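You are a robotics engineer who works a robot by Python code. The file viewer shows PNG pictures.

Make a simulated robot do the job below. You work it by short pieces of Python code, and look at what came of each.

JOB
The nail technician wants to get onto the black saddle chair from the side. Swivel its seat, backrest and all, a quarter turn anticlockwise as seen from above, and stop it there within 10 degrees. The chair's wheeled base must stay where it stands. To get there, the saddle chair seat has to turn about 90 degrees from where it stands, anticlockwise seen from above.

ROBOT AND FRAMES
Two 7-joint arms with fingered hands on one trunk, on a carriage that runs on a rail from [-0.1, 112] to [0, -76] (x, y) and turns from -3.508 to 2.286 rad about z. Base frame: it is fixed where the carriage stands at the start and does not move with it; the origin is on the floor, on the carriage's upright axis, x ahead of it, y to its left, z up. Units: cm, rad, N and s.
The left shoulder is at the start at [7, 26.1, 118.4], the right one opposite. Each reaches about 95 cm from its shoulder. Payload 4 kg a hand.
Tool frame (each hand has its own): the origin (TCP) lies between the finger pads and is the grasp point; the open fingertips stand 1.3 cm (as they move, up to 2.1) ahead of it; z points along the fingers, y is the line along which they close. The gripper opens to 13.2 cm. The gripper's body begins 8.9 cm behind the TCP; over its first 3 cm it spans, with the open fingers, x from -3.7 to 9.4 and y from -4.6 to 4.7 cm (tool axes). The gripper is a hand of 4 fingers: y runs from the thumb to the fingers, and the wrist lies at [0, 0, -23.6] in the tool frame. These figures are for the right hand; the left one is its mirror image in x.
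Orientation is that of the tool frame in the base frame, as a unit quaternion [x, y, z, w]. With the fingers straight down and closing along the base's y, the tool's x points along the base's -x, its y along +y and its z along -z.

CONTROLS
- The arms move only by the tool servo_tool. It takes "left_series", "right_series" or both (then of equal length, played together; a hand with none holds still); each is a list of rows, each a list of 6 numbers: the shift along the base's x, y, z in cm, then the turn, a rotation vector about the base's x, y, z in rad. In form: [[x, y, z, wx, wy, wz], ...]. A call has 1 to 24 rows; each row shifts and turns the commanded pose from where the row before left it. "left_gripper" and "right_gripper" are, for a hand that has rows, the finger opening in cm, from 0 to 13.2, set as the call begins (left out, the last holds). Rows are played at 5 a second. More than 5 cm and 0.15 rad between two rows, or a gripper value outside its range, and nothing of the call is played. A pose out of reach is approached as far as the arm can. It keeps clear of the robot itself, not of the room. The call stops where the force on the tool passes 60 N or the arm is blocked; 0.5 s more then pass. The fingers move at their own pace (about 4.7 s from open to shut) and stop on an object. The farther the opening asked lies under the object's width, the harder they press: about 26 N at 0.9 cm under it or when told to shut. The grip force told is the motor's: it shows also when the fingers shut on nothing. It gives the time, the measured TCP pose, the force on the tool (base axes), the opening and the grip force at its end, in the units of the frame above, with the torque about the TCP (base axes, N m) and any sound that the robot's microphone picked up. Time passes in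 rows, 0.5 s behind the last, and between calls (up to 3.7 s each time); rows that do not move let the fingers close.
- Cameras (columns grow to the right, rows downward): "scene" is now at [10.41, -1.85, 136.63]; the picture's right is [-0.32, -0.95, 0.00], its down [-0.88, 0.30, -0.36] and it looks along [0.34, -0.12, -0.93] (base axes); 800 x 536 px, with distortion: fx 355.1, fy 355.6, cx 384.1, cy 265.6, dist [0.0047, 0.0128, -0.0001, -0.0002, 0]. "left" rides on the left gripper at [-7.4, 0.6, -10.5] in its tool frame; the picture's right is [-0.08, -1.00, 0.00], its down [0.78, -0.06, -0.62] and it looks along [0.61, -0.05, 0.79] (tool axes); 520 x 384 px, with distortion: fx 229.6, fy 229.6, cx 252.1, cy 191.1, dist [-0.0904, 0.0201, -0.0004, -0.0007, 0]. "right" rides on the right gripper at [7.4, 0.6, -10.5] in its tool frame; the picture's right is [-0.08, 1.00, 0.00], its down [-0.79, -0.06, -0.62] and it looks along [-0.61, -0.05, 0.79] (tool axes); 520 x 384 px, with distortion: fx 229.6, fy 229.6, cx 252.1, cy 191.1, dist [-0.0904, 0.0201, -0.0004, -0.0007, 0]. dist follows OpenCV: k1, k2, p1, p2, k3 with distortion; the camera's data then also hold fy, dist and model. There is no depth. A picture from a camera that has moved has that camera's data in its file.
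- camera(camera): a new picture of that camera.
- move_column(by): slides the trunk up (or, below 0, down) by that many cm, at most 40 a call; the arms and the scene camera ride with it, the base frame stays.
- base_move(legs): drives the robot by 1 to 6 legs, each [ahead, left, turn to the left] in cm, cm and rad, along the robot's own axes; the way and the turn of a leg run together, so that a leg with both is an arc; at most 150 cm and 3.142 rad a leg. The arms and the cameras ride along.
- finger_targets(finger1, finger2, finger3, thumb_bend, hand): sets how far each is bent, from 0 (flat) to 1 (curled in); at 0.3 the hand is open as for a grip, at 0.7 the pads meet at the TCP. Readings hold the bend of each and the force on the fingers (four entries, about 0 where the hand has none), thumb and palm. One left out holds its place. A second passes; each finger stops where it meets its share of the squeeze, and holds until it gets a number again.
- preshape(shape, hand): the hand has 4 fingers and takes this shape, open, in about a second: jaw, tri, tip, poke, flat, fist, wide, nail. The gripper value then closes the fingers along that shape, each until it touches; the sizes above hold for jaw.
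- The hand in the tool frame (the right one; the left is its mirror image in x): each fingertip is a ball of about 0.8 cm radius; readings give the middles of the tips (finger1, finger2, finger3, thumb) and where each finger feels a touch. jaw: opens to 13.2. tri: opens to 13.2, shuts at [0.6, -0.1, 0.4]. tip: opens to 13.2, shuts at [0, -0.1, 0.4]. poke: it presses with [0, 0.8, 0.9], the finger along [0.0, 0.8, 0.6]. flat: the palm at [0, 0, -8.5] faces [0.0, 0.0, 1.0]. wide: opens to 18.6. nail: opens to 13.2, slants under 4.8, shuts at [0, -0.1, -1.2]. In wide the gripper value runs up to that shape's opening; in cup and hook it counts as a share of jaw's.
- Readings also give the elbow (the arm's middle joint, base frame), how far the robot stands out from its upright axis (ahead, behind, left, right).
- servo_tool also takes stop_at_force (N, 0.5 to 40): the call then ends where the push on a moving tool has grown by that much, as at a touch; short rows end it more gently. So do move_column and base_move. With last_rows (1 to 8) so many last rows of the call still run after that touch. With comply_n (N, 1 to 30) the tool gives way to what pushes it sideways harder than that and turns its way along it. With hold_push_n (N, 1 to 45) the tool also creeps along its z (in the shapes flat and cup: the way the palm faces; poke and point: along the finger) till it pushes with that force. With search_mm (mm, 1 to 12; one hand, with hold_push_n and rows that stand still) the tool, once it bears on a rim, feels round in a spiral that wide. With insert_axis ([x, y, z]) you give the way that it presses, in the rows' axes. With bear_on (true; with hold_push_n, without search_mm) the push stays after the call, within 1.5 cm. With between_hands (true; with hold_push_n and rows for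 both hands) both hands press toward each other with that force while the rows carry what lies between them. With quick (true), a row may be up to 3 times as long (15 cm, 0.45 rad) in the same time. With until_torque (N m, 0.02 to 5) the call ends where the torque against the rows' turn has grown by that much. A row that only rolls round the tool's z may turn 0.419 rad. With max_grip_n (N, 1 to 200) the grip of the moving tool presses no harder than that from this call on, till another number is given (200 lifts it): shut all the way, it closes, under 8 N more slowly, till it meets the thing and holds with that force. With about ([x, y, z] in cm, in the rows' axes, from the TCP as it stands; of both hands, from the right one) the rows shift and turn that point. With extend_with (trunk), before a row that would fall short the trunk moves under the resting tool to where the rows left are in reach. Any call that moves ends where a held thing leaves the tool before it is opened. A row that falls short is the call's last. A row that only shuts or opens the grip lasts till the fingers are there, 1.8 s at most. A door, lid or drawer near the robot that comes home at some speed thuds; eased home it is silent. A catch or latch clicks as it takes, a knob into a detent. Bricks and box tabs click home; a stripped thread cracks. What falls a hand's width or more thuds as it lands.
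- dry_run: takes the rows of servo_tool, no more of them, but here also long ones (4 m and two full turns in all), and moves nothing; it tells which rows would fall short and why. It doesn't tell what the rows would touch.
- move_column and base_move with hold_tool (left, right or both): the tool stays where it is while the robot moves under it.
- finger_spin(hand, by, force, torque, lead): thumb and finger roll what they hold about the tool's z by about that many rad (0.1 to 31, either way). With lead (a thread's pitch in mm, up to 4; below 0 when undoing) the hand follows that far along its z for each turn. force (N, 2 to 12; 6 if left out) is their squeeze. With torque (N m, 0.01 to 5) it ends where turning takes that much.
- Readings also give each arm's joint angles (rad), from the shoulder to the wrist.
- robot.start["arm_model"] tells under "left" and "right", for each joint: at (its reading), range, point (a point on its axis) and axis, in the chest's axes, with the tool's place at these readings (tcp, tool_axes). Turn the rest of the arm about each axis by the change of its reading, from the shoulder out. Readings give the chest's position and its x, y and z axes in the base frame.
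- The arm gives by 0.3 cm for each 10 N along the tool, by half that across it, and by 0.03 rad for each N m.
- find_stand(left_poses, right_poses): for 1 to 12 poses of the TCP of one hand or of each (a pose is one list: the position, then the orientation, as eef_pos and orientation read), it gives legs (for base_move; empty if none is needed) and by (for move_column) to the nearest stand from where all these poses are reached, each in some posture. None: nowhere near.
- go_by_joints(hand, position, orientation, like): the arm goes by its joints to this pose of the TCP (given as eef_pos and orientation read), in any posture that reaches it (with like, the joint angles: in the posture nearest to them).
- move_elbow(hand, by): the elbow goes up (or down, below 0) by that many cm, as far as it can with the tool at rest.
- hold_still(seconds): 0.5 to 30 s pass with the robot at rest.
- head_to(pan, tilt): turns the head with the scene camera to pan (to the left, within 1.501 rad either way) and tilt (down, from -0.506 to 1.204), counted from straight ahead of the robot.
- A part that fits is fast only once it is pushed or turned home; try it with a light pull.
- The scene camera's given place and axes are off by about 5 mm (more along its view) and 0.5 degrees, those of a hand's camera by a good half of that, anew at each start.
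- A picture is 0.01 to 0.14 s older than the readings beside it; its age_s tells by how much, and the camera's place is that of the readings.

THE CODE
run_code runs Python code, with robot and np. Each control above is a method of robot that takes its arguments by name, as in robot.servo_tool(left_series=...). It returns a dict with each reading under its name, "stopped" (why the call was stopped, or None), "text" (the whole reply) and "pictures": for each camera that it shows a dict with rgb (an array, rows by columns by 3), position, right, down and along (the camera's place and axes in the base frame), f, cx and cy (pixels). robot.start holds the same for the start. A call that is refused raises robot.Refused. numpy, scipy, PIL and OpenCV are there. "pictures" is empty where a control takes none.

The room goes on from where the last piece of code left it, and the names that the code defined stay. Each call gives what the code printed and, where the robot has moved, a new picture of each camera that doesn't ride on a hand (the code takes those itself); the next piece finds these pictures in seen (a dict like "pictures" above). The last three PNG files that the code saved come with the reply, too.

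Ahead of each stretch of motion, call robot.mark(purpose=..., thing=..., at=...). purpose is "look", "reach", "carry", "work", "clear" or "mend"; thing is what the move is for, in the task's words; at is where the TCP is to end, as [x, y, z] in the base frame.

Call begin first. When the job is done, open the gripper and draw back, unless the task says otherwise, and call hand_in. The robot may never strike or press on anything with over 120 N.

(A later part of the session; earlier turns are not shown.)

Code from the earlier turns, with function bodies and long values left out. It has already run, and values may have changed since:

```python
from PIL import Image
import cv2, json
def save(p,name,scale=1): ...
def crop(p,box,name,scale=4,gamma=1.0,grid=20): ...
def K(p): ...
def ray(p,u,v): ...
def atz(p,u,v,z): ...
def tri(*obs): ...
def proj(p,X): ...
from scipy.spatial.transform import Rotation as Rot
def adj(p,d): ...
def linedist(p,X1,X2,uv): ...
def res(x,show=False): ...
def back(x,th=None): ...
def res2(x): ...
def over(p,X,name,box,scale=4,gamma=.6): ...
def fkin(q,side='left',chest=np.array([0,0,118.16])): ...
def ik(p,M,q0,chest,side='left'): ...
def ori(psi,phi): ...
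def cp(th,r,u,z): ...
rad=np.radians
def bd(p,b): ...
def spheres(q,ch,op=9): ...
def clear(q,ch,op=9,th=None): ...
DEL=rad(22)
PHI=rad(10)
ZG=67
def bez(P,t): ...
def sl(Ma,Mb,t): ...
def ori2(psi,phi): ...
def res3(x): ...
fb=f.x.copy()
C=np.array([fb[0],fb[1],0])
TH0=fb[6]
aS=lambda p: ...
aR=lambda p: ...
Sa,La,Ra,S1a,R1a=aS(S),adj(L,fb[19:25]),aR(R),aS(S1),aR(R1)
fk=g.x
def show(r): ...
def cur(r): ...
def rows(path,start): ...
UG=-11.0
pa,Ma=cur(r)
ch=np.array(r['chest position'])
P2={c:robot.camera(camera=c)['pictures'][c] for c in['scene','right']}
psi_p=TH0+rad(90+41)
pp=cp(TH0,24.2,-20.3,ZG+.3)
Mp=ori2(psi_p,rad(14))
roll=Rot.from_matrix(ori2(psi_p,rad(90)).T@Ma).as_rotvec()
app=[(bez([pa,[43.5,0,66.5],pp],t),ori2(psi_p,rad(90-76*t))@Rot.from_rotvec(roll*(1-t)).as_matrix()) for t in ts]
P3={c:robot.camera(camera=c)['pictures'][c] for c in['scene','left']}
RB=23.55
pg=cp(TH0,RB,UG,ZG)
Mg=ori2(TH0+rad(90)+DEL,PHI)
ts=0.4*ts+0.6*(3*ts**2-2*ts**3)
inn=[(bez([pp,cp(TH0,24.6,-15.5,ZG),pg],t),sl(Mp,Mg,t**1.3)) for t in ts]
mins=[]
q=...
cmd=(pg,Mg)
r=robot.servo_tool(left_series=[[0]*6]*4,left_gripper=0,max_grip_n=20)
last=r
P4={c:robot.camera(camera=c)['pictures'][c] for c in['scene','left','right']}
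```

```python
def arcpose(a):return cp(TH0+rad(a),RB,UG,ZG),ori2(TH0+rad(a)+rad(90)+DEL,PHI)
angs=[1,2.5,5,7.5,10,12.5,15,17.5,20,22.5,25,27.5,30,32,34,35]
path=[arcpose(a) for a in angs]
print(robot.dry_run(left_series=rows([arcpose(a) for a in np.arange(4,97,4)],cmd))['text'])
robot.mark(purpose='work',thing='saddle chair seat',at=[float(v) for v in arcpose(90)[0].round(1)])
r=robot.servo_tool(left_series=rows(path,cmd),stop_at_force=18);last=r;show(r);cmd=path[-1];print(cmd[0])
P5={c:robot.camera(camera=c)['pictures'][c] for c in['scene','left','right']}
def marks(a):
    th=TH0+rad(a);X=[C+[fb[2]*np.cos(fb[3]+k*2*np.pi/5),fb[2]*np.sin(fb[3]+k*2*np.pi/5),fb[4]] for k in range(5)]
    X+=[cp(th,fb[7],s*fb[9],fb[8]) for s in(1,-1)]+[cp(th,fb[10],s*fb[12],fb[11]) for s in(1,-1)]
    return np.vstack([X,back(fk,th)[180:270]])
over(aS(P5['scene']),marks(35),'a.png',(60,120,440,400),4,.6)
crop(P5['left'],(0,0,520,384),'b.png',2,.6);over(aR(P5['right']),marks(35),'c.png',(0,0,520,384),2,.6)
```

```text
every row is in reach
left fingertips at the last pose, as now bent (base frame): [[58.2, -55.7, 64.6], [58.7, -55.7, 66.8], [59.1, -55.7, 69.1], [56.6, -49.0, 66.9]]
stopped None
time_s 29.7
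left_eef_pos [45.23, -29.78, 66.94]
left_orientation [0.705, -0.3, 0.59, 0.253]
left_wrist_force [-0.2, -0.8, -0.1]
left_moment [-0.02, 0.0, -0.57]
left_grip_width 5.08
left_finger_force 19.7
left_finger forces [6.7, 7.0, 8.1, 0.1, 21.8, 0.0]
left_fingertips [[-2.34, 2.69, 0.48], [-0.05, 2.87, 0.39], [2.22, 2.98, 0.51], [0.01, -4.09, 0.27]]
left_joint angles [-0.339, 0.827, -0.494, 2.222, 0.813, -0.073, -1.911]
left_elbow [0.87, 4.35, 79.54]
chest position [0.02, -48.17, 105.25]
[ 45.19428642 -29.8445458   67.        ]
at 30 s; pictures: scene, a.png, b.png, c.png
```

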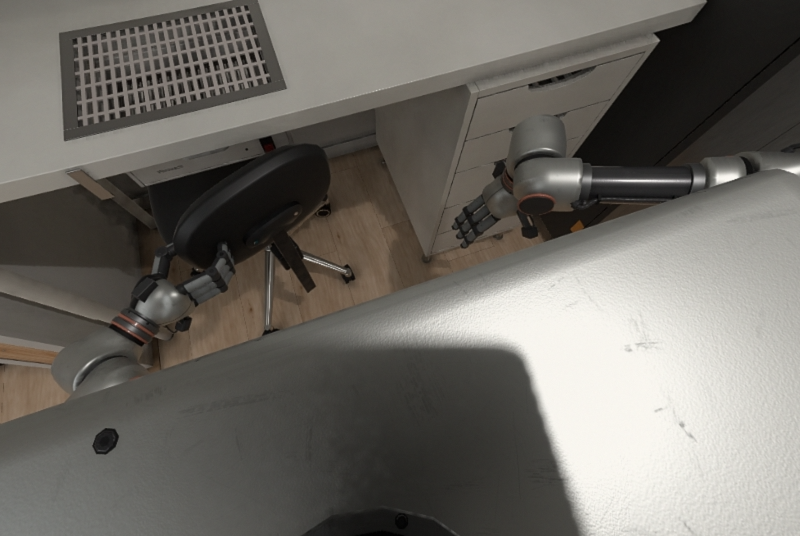

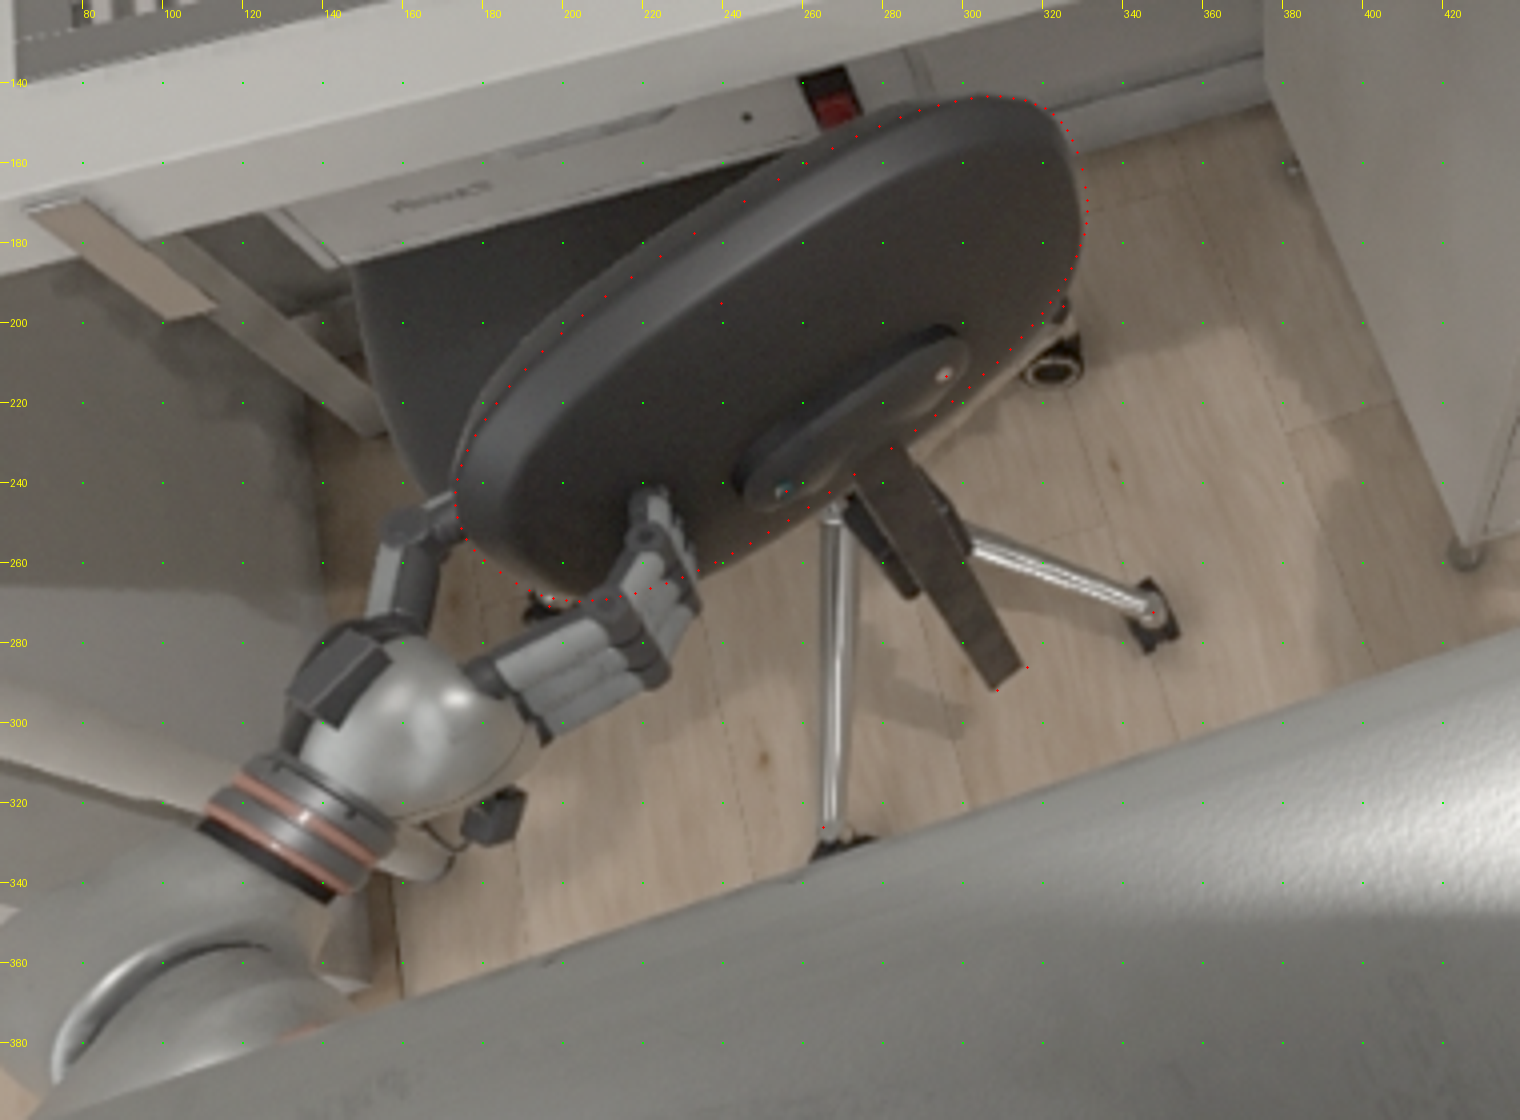

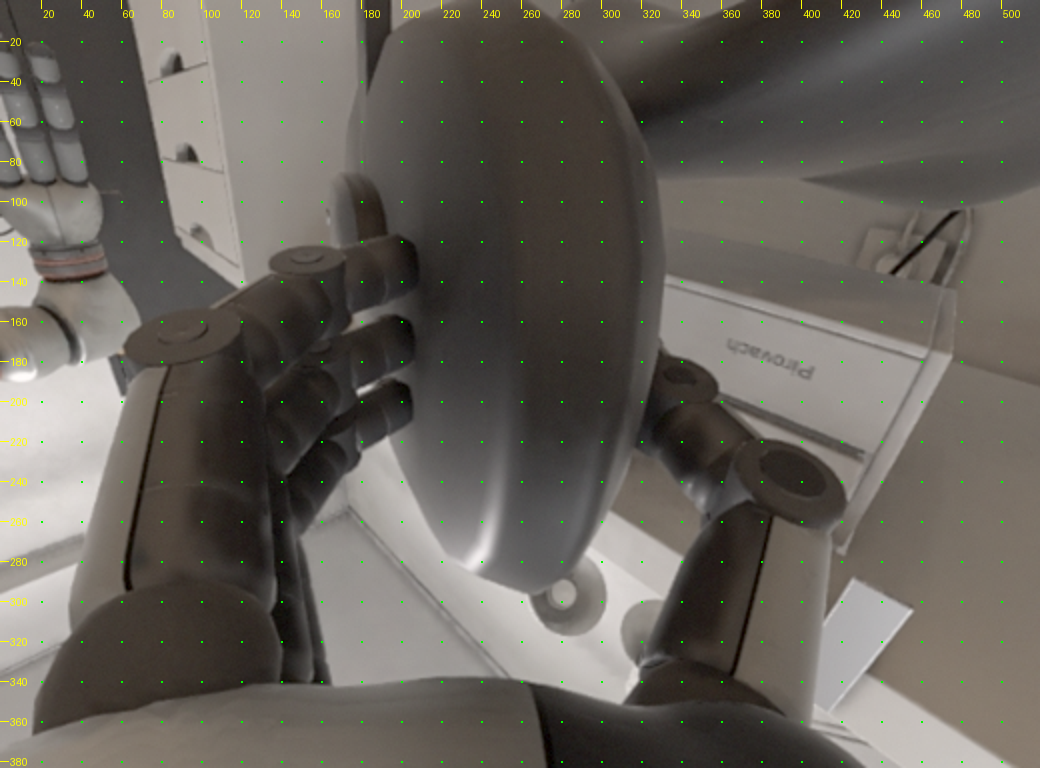

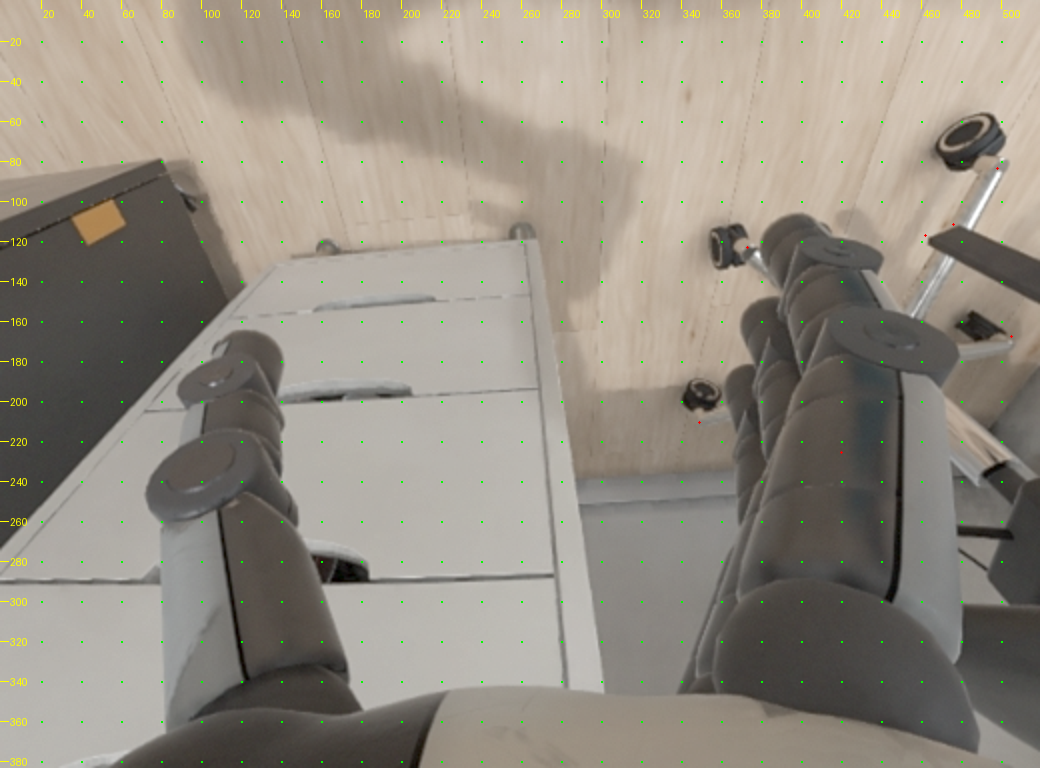

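```python
d=robot.dry_run(left_series=rows([arcpose(a) for a in np.arange(37.5,93,2.5)],cmd))['text'];print(d);assert 'every row' in d
angs=[36,37.5,40,42.5,45,47.5,50,52.5,55,57.5,60,62]
path=[arcpose(a) for a in angs]
robot.mark(purpose='work',thing='saddle chair seat',at=[float(v) for v in arcpose(90)[0].round(1)])
r=robot.servo_tool(left_series=rows(path,cmd),stop_at_force=6);last=r;show(r);cmd=path[-1];print(cmd[0]);print([l for l in r['text'].split('\n') if 'sound' in l or 'hear' in l])
P6={c:robot.camera(camera=c)['pictures'][c] for c in['scene','left','right']}
over(aS(P6['scene']),marks(62),'a.png',(100,80,480,380),4,.6)
crop(P6['left'],(0,0,520,384),'b.png',2,.6);over(aR(P6['right']),marks(62),'c.png',(0,0,520,384),2,.6)
```

```text
left hand would fall short: row 21 (row 21: the arm would meet the robot's body; short by 1.0 cm and 0.035 rad; another posture of the arm reaches the last pose; with extend_with the robot looks for a place from which the rows are in reach)
left fingertips at the last pose, as now bent (base frame): [[56.8, -54.8, 64.6], [57.2, -54.8, 66.8], [57.6, -54.9, 69.1], [55.6, -48.1, 66.9]]
Traceback (most recent call last):
  File "code17", line 2, in <module>
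    d=robot.dry_run(left_series=rows([arcpose(a) for a in np.arange(37.5,93,2.5)],cmd))['text'];print(d);assert 'every row' in d
                                                                                                                ^^^^^^^^^^^^^^^^
AssertionError
at 30 s; pictures: scene
```

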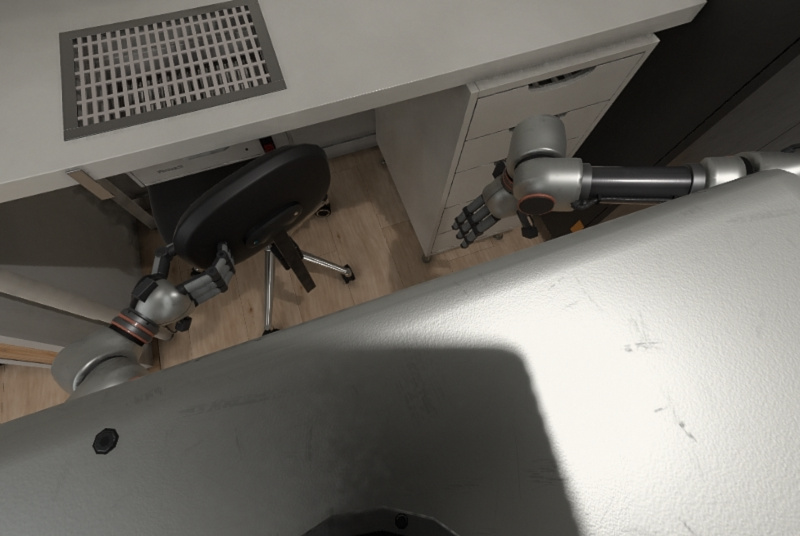

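```python
for st in(2.5,3,3.5,4,5):
    A=np.arange(35+st,92,st);print(st,A[-1],robot.dry_run(left_series=rows([arcpose(a) for a in A],cmd))['text'].split('\n')[0])
q=np.array(last['left_joint angles'])
for a in np.arange(37.5,93,2.5):
    q,e=ik(*arcpose(a),q,ch);_,_,pts,_=fkin(q,'left',ch);print(a,q.round(2),round(e,2),pts[3].round(0),pts[5].round(0))
```

```text
2.5 90.0 left hand would fall short: row 21 (row 21: the arm would meet the robot's body; short by 1.0 cm and 0.035 rad; another posture of the arm reaches the last pose; with extend_with the robot looks for a place from which the rows are in reach)
3 89 left hand would fall short: row 18 (row 18: the arm would meet the robot's body; short by 1.2 cm and 0.052 rad; another posture of the arm reaches the last pose; with extend_with the robot looks for a place from which the rows are in reach)
3.5 91.0 left hand would fall short: row 15 (row 15: the arm would meet the robot's body; short by 0.7 cm and 0.035 rad; another posture of the arm reaches the last pose; with extend_with the robot looks for a place from which the rows are in reach)
4 91 left hand would fall short: row 13 (row 13: the arm would meet the robot's body; short by 0.8 cm and 0.035 rad; another posture of the arm reaches the last pose; with extend_with the robot looks for a place from which the rows are in reach)
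5 90 left hand would fall short: row 11 (row 11: the arm would meet the robot's body; short by 1.1 cm and 0.035 rad; another posture of the arm reaches the last pose; with extend_with the robot looks for a place from which the rows are in reach)
37.5 [-0.39  0.68 -0.43  2.24  0.72 -0.16 -1.91] 0.0 [-2.  1. 77.] [ 28. -15.  71.]
40.0 [-0.42  0.57 -0.4   2.24  0.64 -0.23 -1.92] 0.0 [-3. -3. 75.] [ 28. -17.  71.]
42.5 [-0.44  0.46 -0.38  2.25  0.56 -0.28 -1.92] 0.0 [-5. -7. 73.] [ 27. -19.  71.]
45.0 [-0.45  0.35 -0.38  2.25  0.49 -0.32 -1.93] 0.0 [ -6. -10.  72.] [ 26. -21.  71.]
47.5 [-0.46  0.25 -0.37  2.24  0.42 -0.35 -1.94] 0.0 [ -7. -14.  72.] [ 26. -23.  71.]
50.0 [-0.48  0.16 -0.37  2.23  0.35 -0.37 -1.96] 0.0 [ -7. -17.  71.] [ 26. -25.  71.]
52.5 [-0.49  0.06 -0.38  2.22  0.29 -0.37 -1.98] 0.0 [ -8. -21.  71.] [ 26. -27.  71.]
55.0 [-0.5  -0.03 -0.38  2.2   0.23 -0.37 -2.  ] 0.0 [ -8. -24.  71.] [ 25. -29.  71.]
57.5 [-0.51 -0.12 -0.38  2.18  0.17 -0.37 -2.02] 0.0 [ -8. -27.  72.] [ 25. -31.  71.]
60.0 [-0.52 -0.2  -0.39  2.15  0.11 -0.35 -2.05] 0.0 [ -8. -31.  72.] [ 25. -33.  71.]
62.5 [-0.53 -0.29 -0.38  2.12  0.06 -0.32 -2.07] 0.0 [ -8. -34.  73.] [ 25. -35.  71.]
65.0 [-0.53 -0.37 -0.38  2.08  0.02 -0.29 -2.1 ] 0.0 [ -8. -37.  74.] [ 26. -37.  71.]
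67.5 [-0.52 -0.4  -0.4   1.99 -0.25 -0.21 -1.86] 0.02 [ -8. -38.  75.] [ 26. -39.  71.]
70.0 [-0.5  -0.4  -0.38  1.84 -0.92 -0.09 -1.17] 0.09 [ -7. -38.  74.] [ 26. -41.  71.]
72.5 [-0.39 -0.21 -0.45  1.76 -1.56 -0.27 -0.32] 0.03 [ -4. -31.  71.] [ 27. -43.  71.]
75.0 [-0.36 -0.22 -0.48  1.71 -1.64 -0.34 -0.24] 0.0 [ -3. -31.  71.] [ 27. -45.  71.]
77.5 [-0.33 -0.24 -0.49  1.67 -1.7  -0.4  -0.19] 0.0 [ -2. -32.  71.] [ 28. -46.  71.]
80.0 [-0.3  -0.27 -0.5   1.62 -1.74 -0.46 -0.15] 0.0 [ -1. -33.  71.] [ 29. -48.  71.]
82.5 [-0.27 -0.3  -0.51  1.57 -1.78 -0.52 -0.11] 0.0 [  0. -34.  71.] [ 29. -50.  71.]
85.0 [-0.24 -0.33 -0.51  1.51 -1.82 -0.58 -0.08] 0.0 [  1. -36.  71.] [ 30. -52.  71.]
87.5 [-0.2  -0.37 -0.51  1.45 -1.85 -0.64 -0.04] 0.0 [  3. -37.  71.] [ 31. -54.  71.]
90.0 [-0.16 -0.4  -0.51  1.38 -1.88 -0.7  -0.01] 0.0 [  4. -38.  72.] [ 32. -55.  71.]
92.5 [-0.1  -0.4  -0.54  1.31 -1.84 -0.8   0.  ] 0.0 [  6. -38.  72.] [ 33. -57.  71.]
at 30 s; pictures: scene
```

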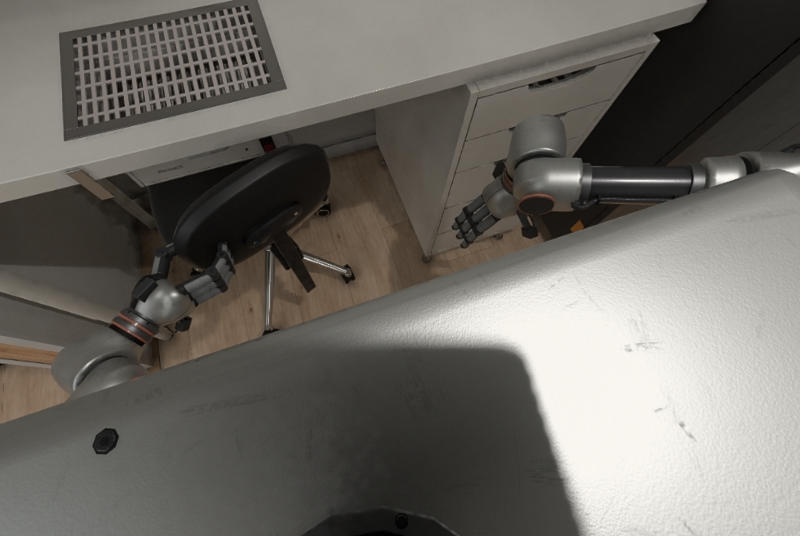

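```python
angs=[36,37.5,40,42.5,45,47.5,50,52.5,55,57.5,60,62]
path=[arcpose(a) for a in angs]
robot.mark(purpose='work',thing='saddle chair seat',at=[float(v) for v in arcpose(90)[0].round(1)])
r=robot.servo_tool(left_series=rows(path,cmd),stop_at_force=6);last=r;show(r);cmd=path[-1];print(cmd[0]);print([l for l in r['text'].split('\n') if 'sound' in l or 'hear' in l])
P6={c:robot.camera(camera=c)['pictures'][c] for c in['scene','left','right']}
over(aS(P6['scene']),marks(62),'a.png',(100,80,480,380),4,.6)
crop(P6['left'],(0,0,520,384),'b.png',2,.6);over(aR(P6['right']),marks(62),'c.png',(0,0,520,384),2,.6)
print(robot.dry_run(left_series=rows([arcpose(a) for a in np.arange(64,93,2)],cmd))['text'])
```

```text
stopped None
time_s 35.9
left_eef_pos [47.43, -41.74, 66.86]
left_orientation [0.756, -0.131, 0.632, 0.11]
left_wrist_force [-2.0, 0.8, 1.2]
left_moment [-0.03, -0.01, -0.48]
left_grip_width 5.08
left_finger_force 20.1
left_finger forces [6.5, 7.5, 7.9, 0.1, 21.5, 0.0]
left_fingertips [[-2.34, 2.69, 0.48], [-0.01, 2.79, 0.61], [2.23, 2.94, 0.41], [0.01, -4.09, 0.27]]
left_joint angles [-0.466, -0.08, -0.48, 2.016, -0.482, -0.237, -1.36]
left_elbow [-7.0, -26.72, 71.27]
chest position [0.09, -47.97, 105.34]
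[ 47.47233346 -41.76440449  67.        ]
[]
every row is in reach
left fingertips at the last pose, as now bent (base frame): [[56.6, -54.7, 64.6], [57.1, -54.7, 66.8], [57.3, -54.7, 69.1], [55.4, -48.0, 66.9]]
at 36 s; pictures: scene, a.png, b.png, c.png
```

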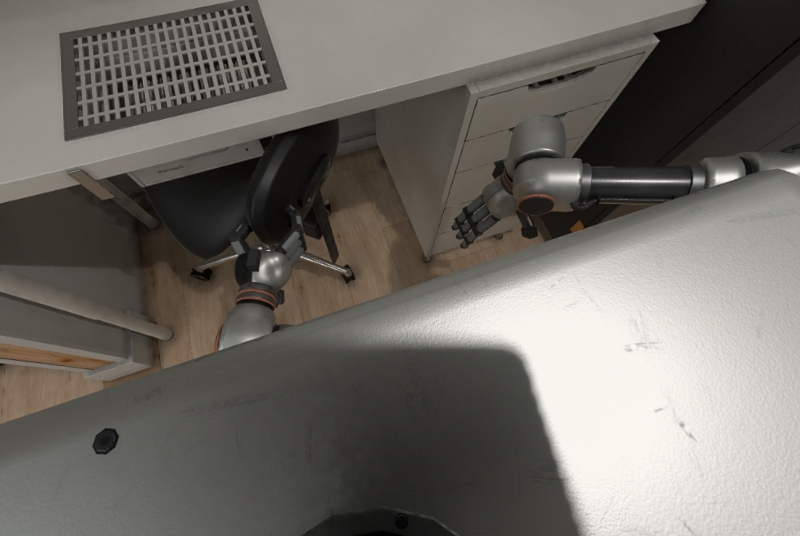

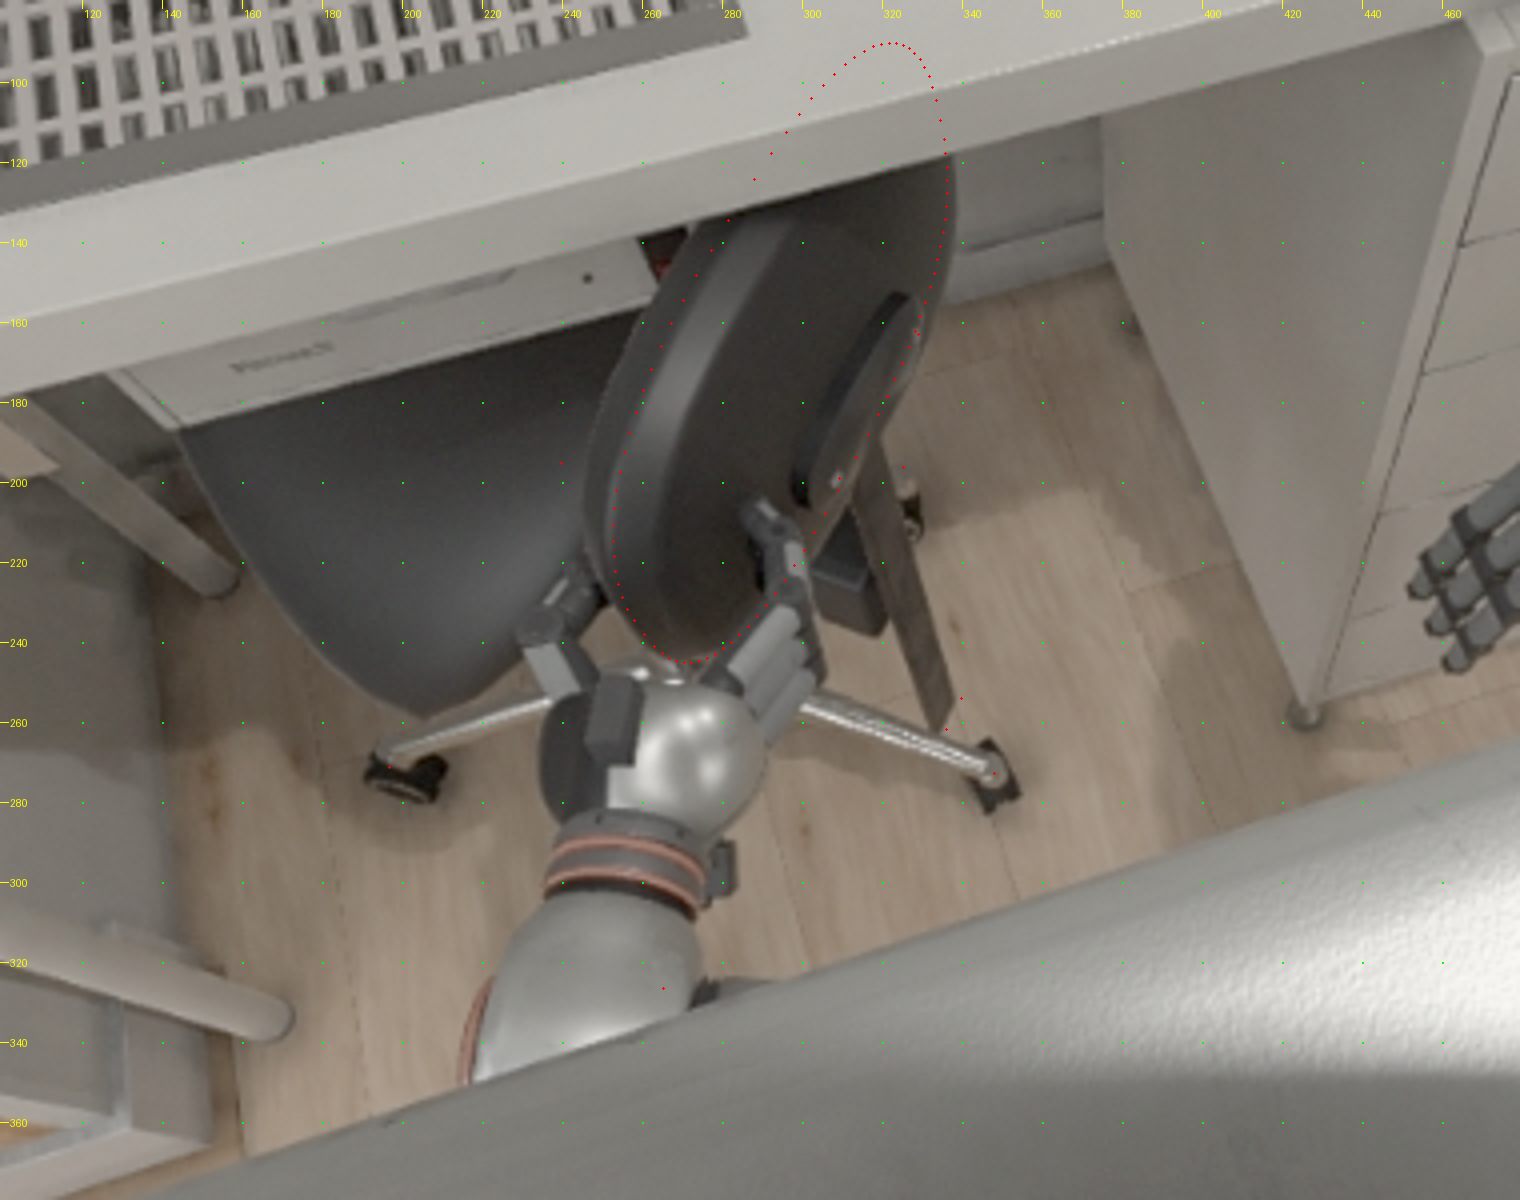

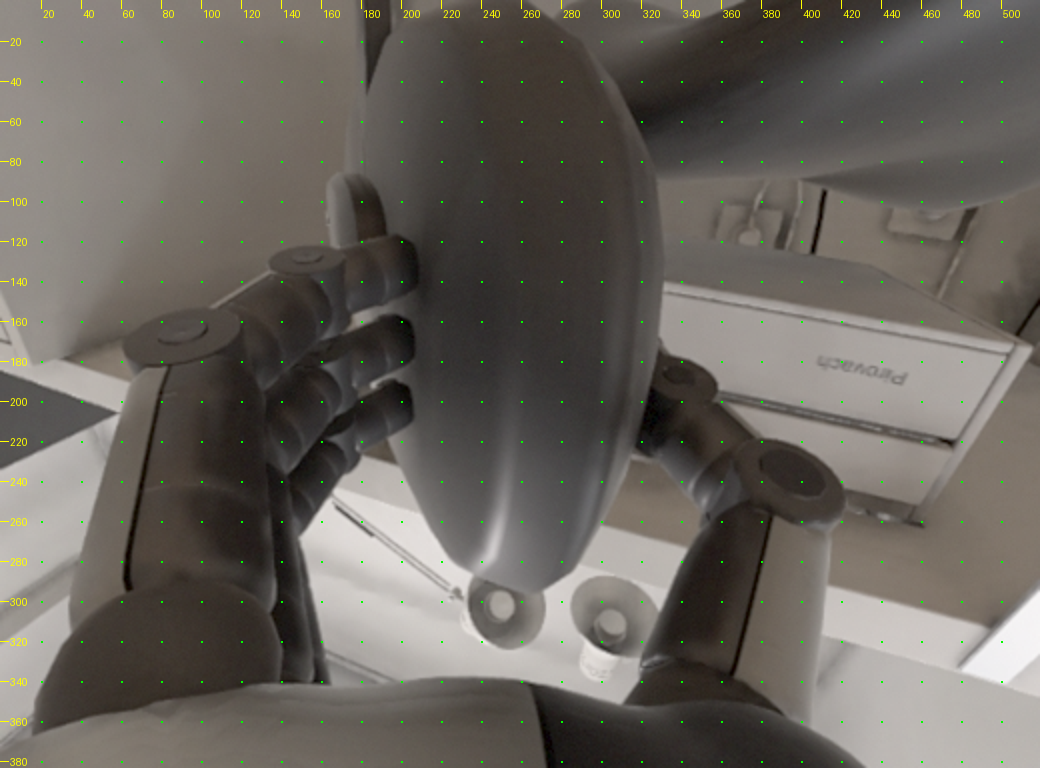

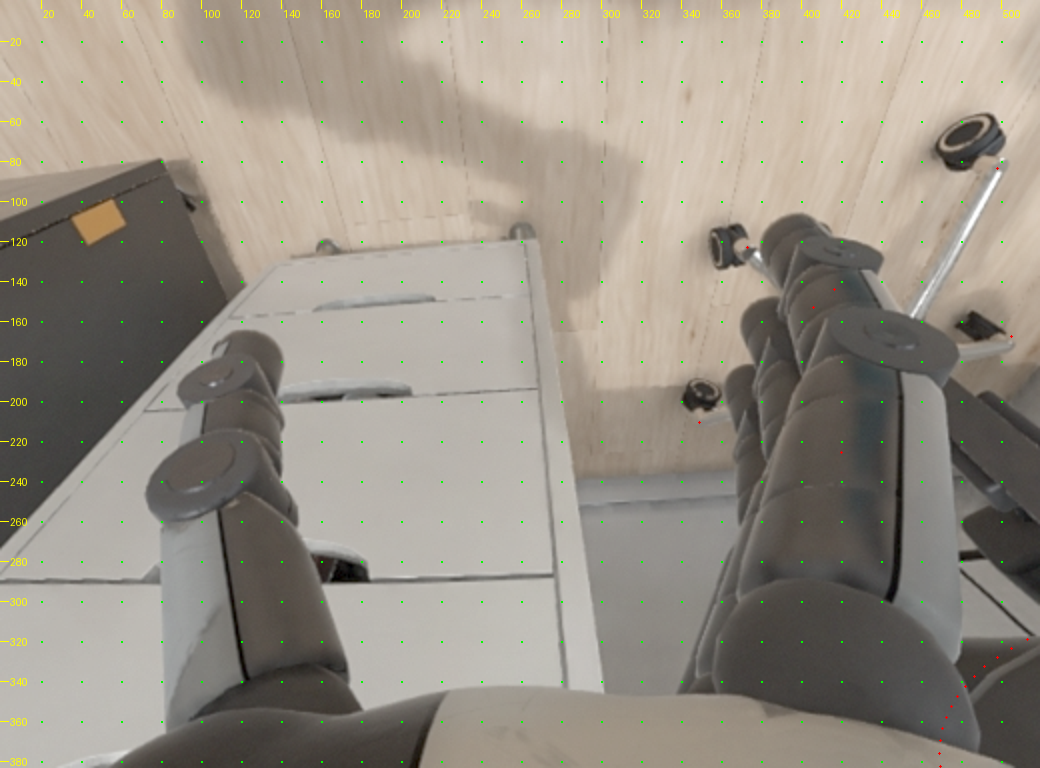

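```python
angs=[63,64.5,66.5,68.5,70.5,72.5,74.5,76.5,78.5,80.5,82.5,84.5,86.5,88.3,89.7,90.5]
path=[arcpose(a) for a in angs]
robot.mark(purpose='work',thing='saddle chair seat',at=[float(v) for v in path[-1][0].round(1)])
r=robot.servo_tool(left_series=rows(path,cmd),stop_at_force=8);last=r;show(r);cmd=path[-1];print(cmd[0]);print([l for l in r['text'].split('\n') if 'sound' in l or 'hear' in l])
P7={c:robot.camera(camera=c)['pictures'][c] for c in['scene','left','right']}
over(aS(P7['scene']),marks(90),'a.png',(100,80,480,380),4,.6)
crop(P7['left'],(0,0,520,384),'b.png',2,.6);over(aR(P7['right']),marks(90),'c.png',(0,0,520,384),2,.6)
```

```text
stopped stopped in row 5 (left hand): the force on the tool changed by as much as was asked; the commanded pose now lies on the row's line, as far along as the tool got
time_s 39.5
left_eef_pos [48.56, -44.58, 66.98]
left_orientation [0.76, -0.091, 0.639, 0.077]
left_wrist_force [-2.3, -2.3, 0.2]
left_moment [-0.03, 0.03, -0.37]
left_grip_width 5.08
left_finger_force 20.0
left_finger forces [7.0, 7.2, 7.5, 0.0, 20.5, 0.0]
left_fingertips [[-2.34, 2.69, 0.48], [0.04, 2.84, 0.57], [2.25, 3.03, 0.36], [0.02, -4.05, 0.36]]
left_joint angles [-0.021, 0.363, -1.025, 1.838, -1.22, -0.808, -0.086]
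left_elbow [7.92, -11.29, 69.75]
chest position [0.09, -47.99, 105.38]
[ 55.45030774 -51.76914585  67.        ]
[]
at 40 s; pictures: scene, a.png, b.png, c.png
```

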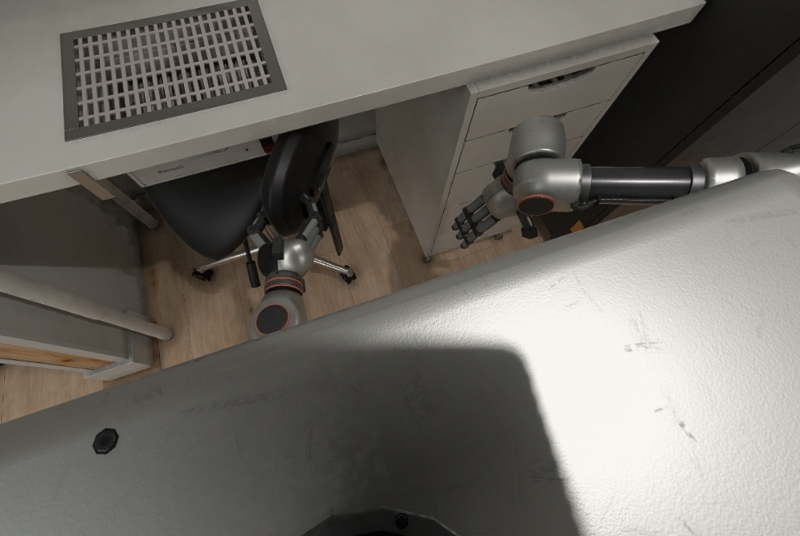

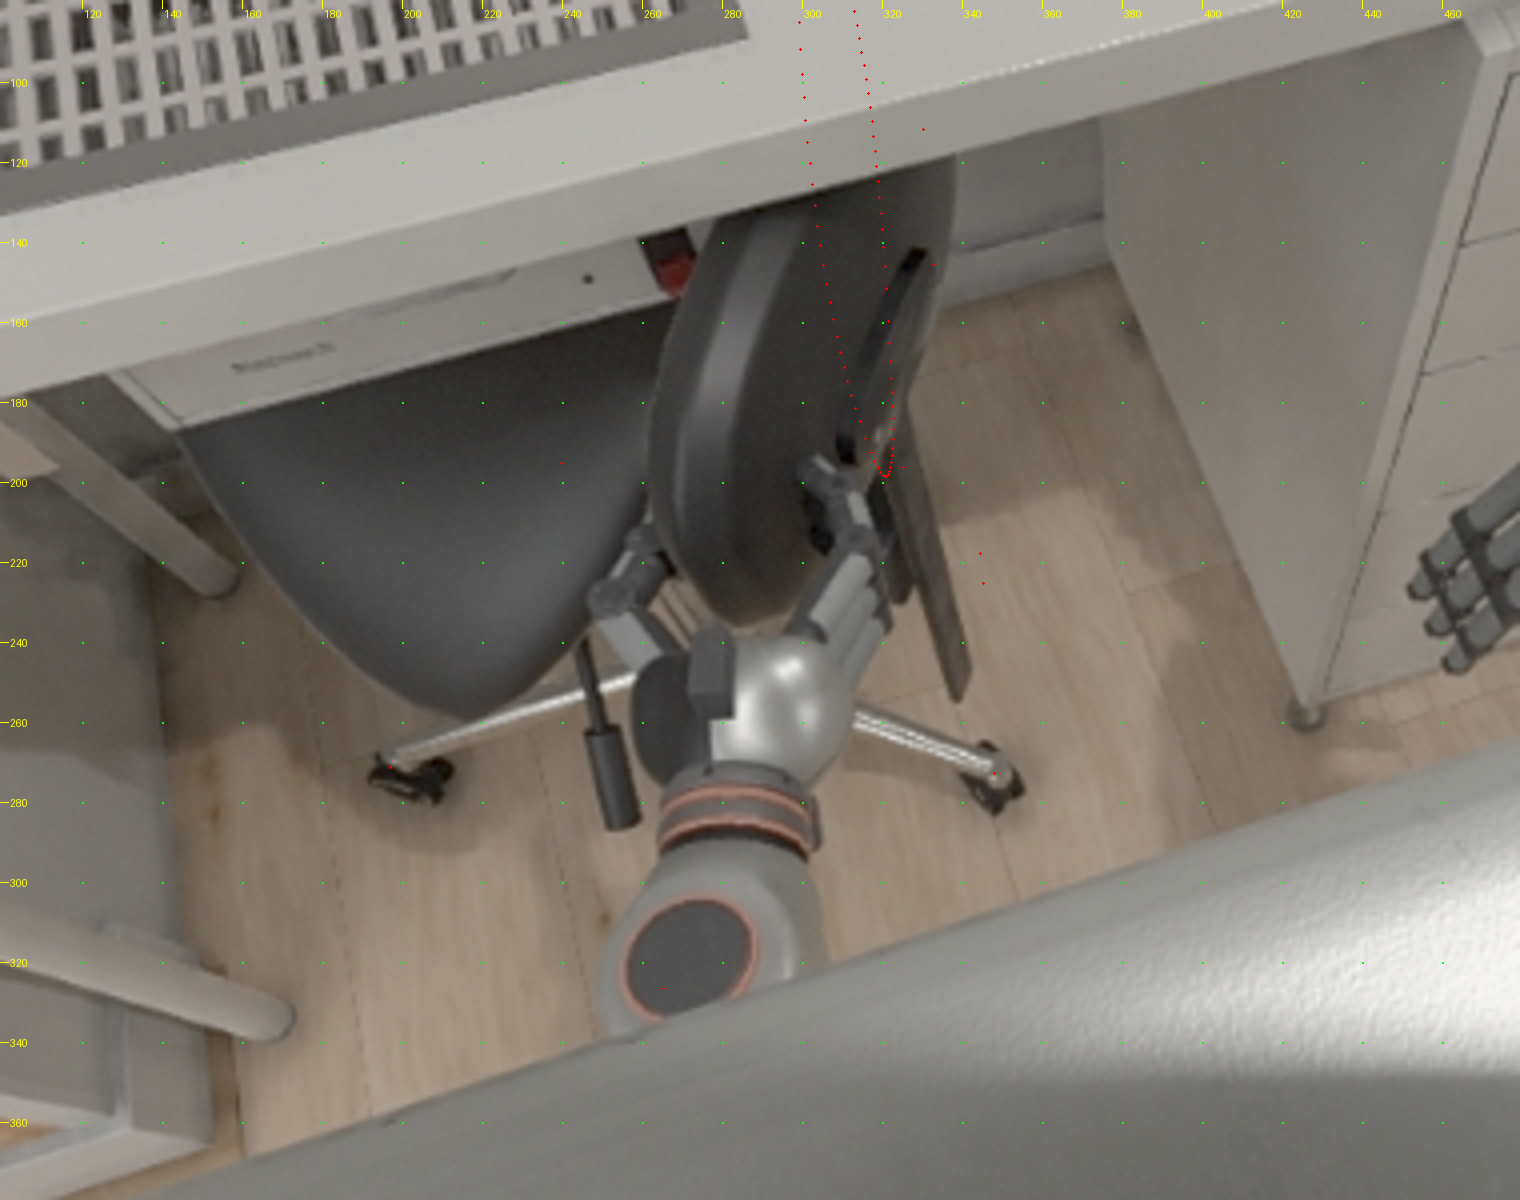

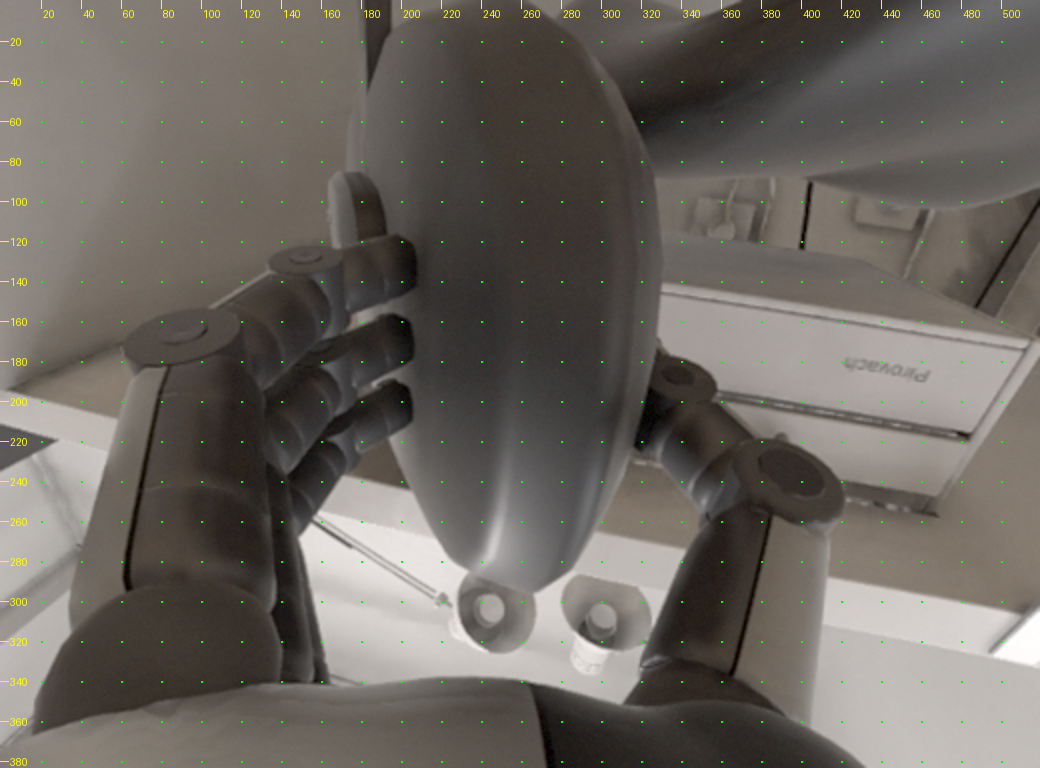

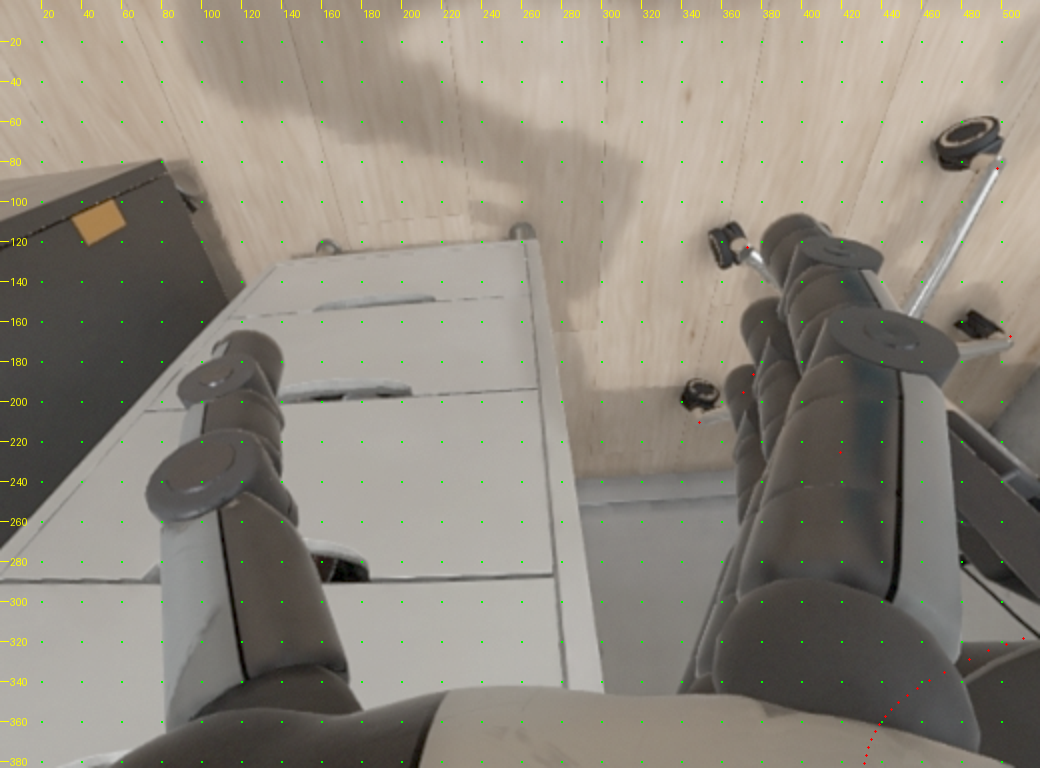

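```python
p,M=cur(last)
ang=np.degrees(np.arctan2(*(p-C)[[1,0]]))%360-np.degrees(np.arctan2(*(pg-C)[[1,0]]));print('pos angle',ang,'radius',np.linalg.norm((p-C)[:2]),np.linalg.norm((pg-C)[:2]))
Mgr=Rot.from_quat([0.582,-0.497,0.488,0.419]).as_matrix();print('hand turn',np.degrees(Rot.from_matrix(M@Mgr.T).as_rotvec()))
aL=lambda p:adj(p,fb[19:25])
cR=tri((Sa,495,131),(S1a,307,185),(Ra,174,319),(aS(P4['scene']),294,145.5));print('box right corner',cR,np.linalg.norm((cR[0]-C)[:2]),np.degrees(np.arctan2(*(cR[0]-C)[[1,0]]))%360-np.degrees(TH0))
cL=tri((P3['left'],259,132),(aS(P4['scene']),142,186.5),(P6['left'],515,172),(P5['left'],476,176));print('box left corner',cL)
o,d=ray(P3['left'],360,132);print('rear',o+d*(cL[0][1]-o[1])/d[1])
er=lambda a:np.array([np.cos(TH0+rad(a)),np.sin(TH0+rad(a)),0])
for t in last['left_touch']:
    X=p+M@np.array(t);print('touch',X.round(2),((X-C)@er(68)).round(2))
print('corner along normal',(cR[0]-C)@er(68))
a=[Image.fromarray(((P['right']['rgb']/255)**.6*255).astype(np.uint8)).crop((330,45,520,225)).resize((760,720),Image.BICUBIC) for P in(P4,P7)]
im=Image.new('RGB',(1520,720));im.paste(a[0],(0,0));im.paste(a[1],(760,0));im.save('a.png')
def ana(A,B,box,name,s=5):
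    g=lambda P:((cv2.cvtColor(P['rgb'],cv2.COLOR_RGB2GRAY)/255)**.6*255).astype(np.uint8)
    im=Image.fromarray(np.dstack([g(A),g(B),g(B)])).crop(box);im.resize((im.width*s,im.height*s),Image.BICUBIC).save(name)
ana(P4['right'],P7['right'],(240,45,520,260),'b.png');ana(P4['scene'],P7['scene'],(120,110,400,340),'c.png')
```

```text
pos angle 68.57141752894768 radius 26.33375062154867 25.992354645164415
hand turn [ 5.47998923e-02 -1.06683604e-01  6.74273185e+01]
box right corner (array([ 61.31, -48.88,  67.37]), [0.12, 0.16, 0.3, 0.17]) 20.360154655144207 73.71627514299371
box left corner (array([ 61.31, -20.13,  67.22]), [0.27, 0.14, 0.34, 0.25])
rear [ 81.14001048 -20.13        67.43380645]
touch [ 48.3  -46.78  64.6 ] 25.93
touch [ 48.79 -46.97  66.81] 25.81
touch [ 48.99 -47.13  69.09] 25.82
touch [ 49.36 -41.35  66.99] 20.86
corner along normal 20.258910071670527
at 40 s; pictures: a.png, b.png, c.png
```

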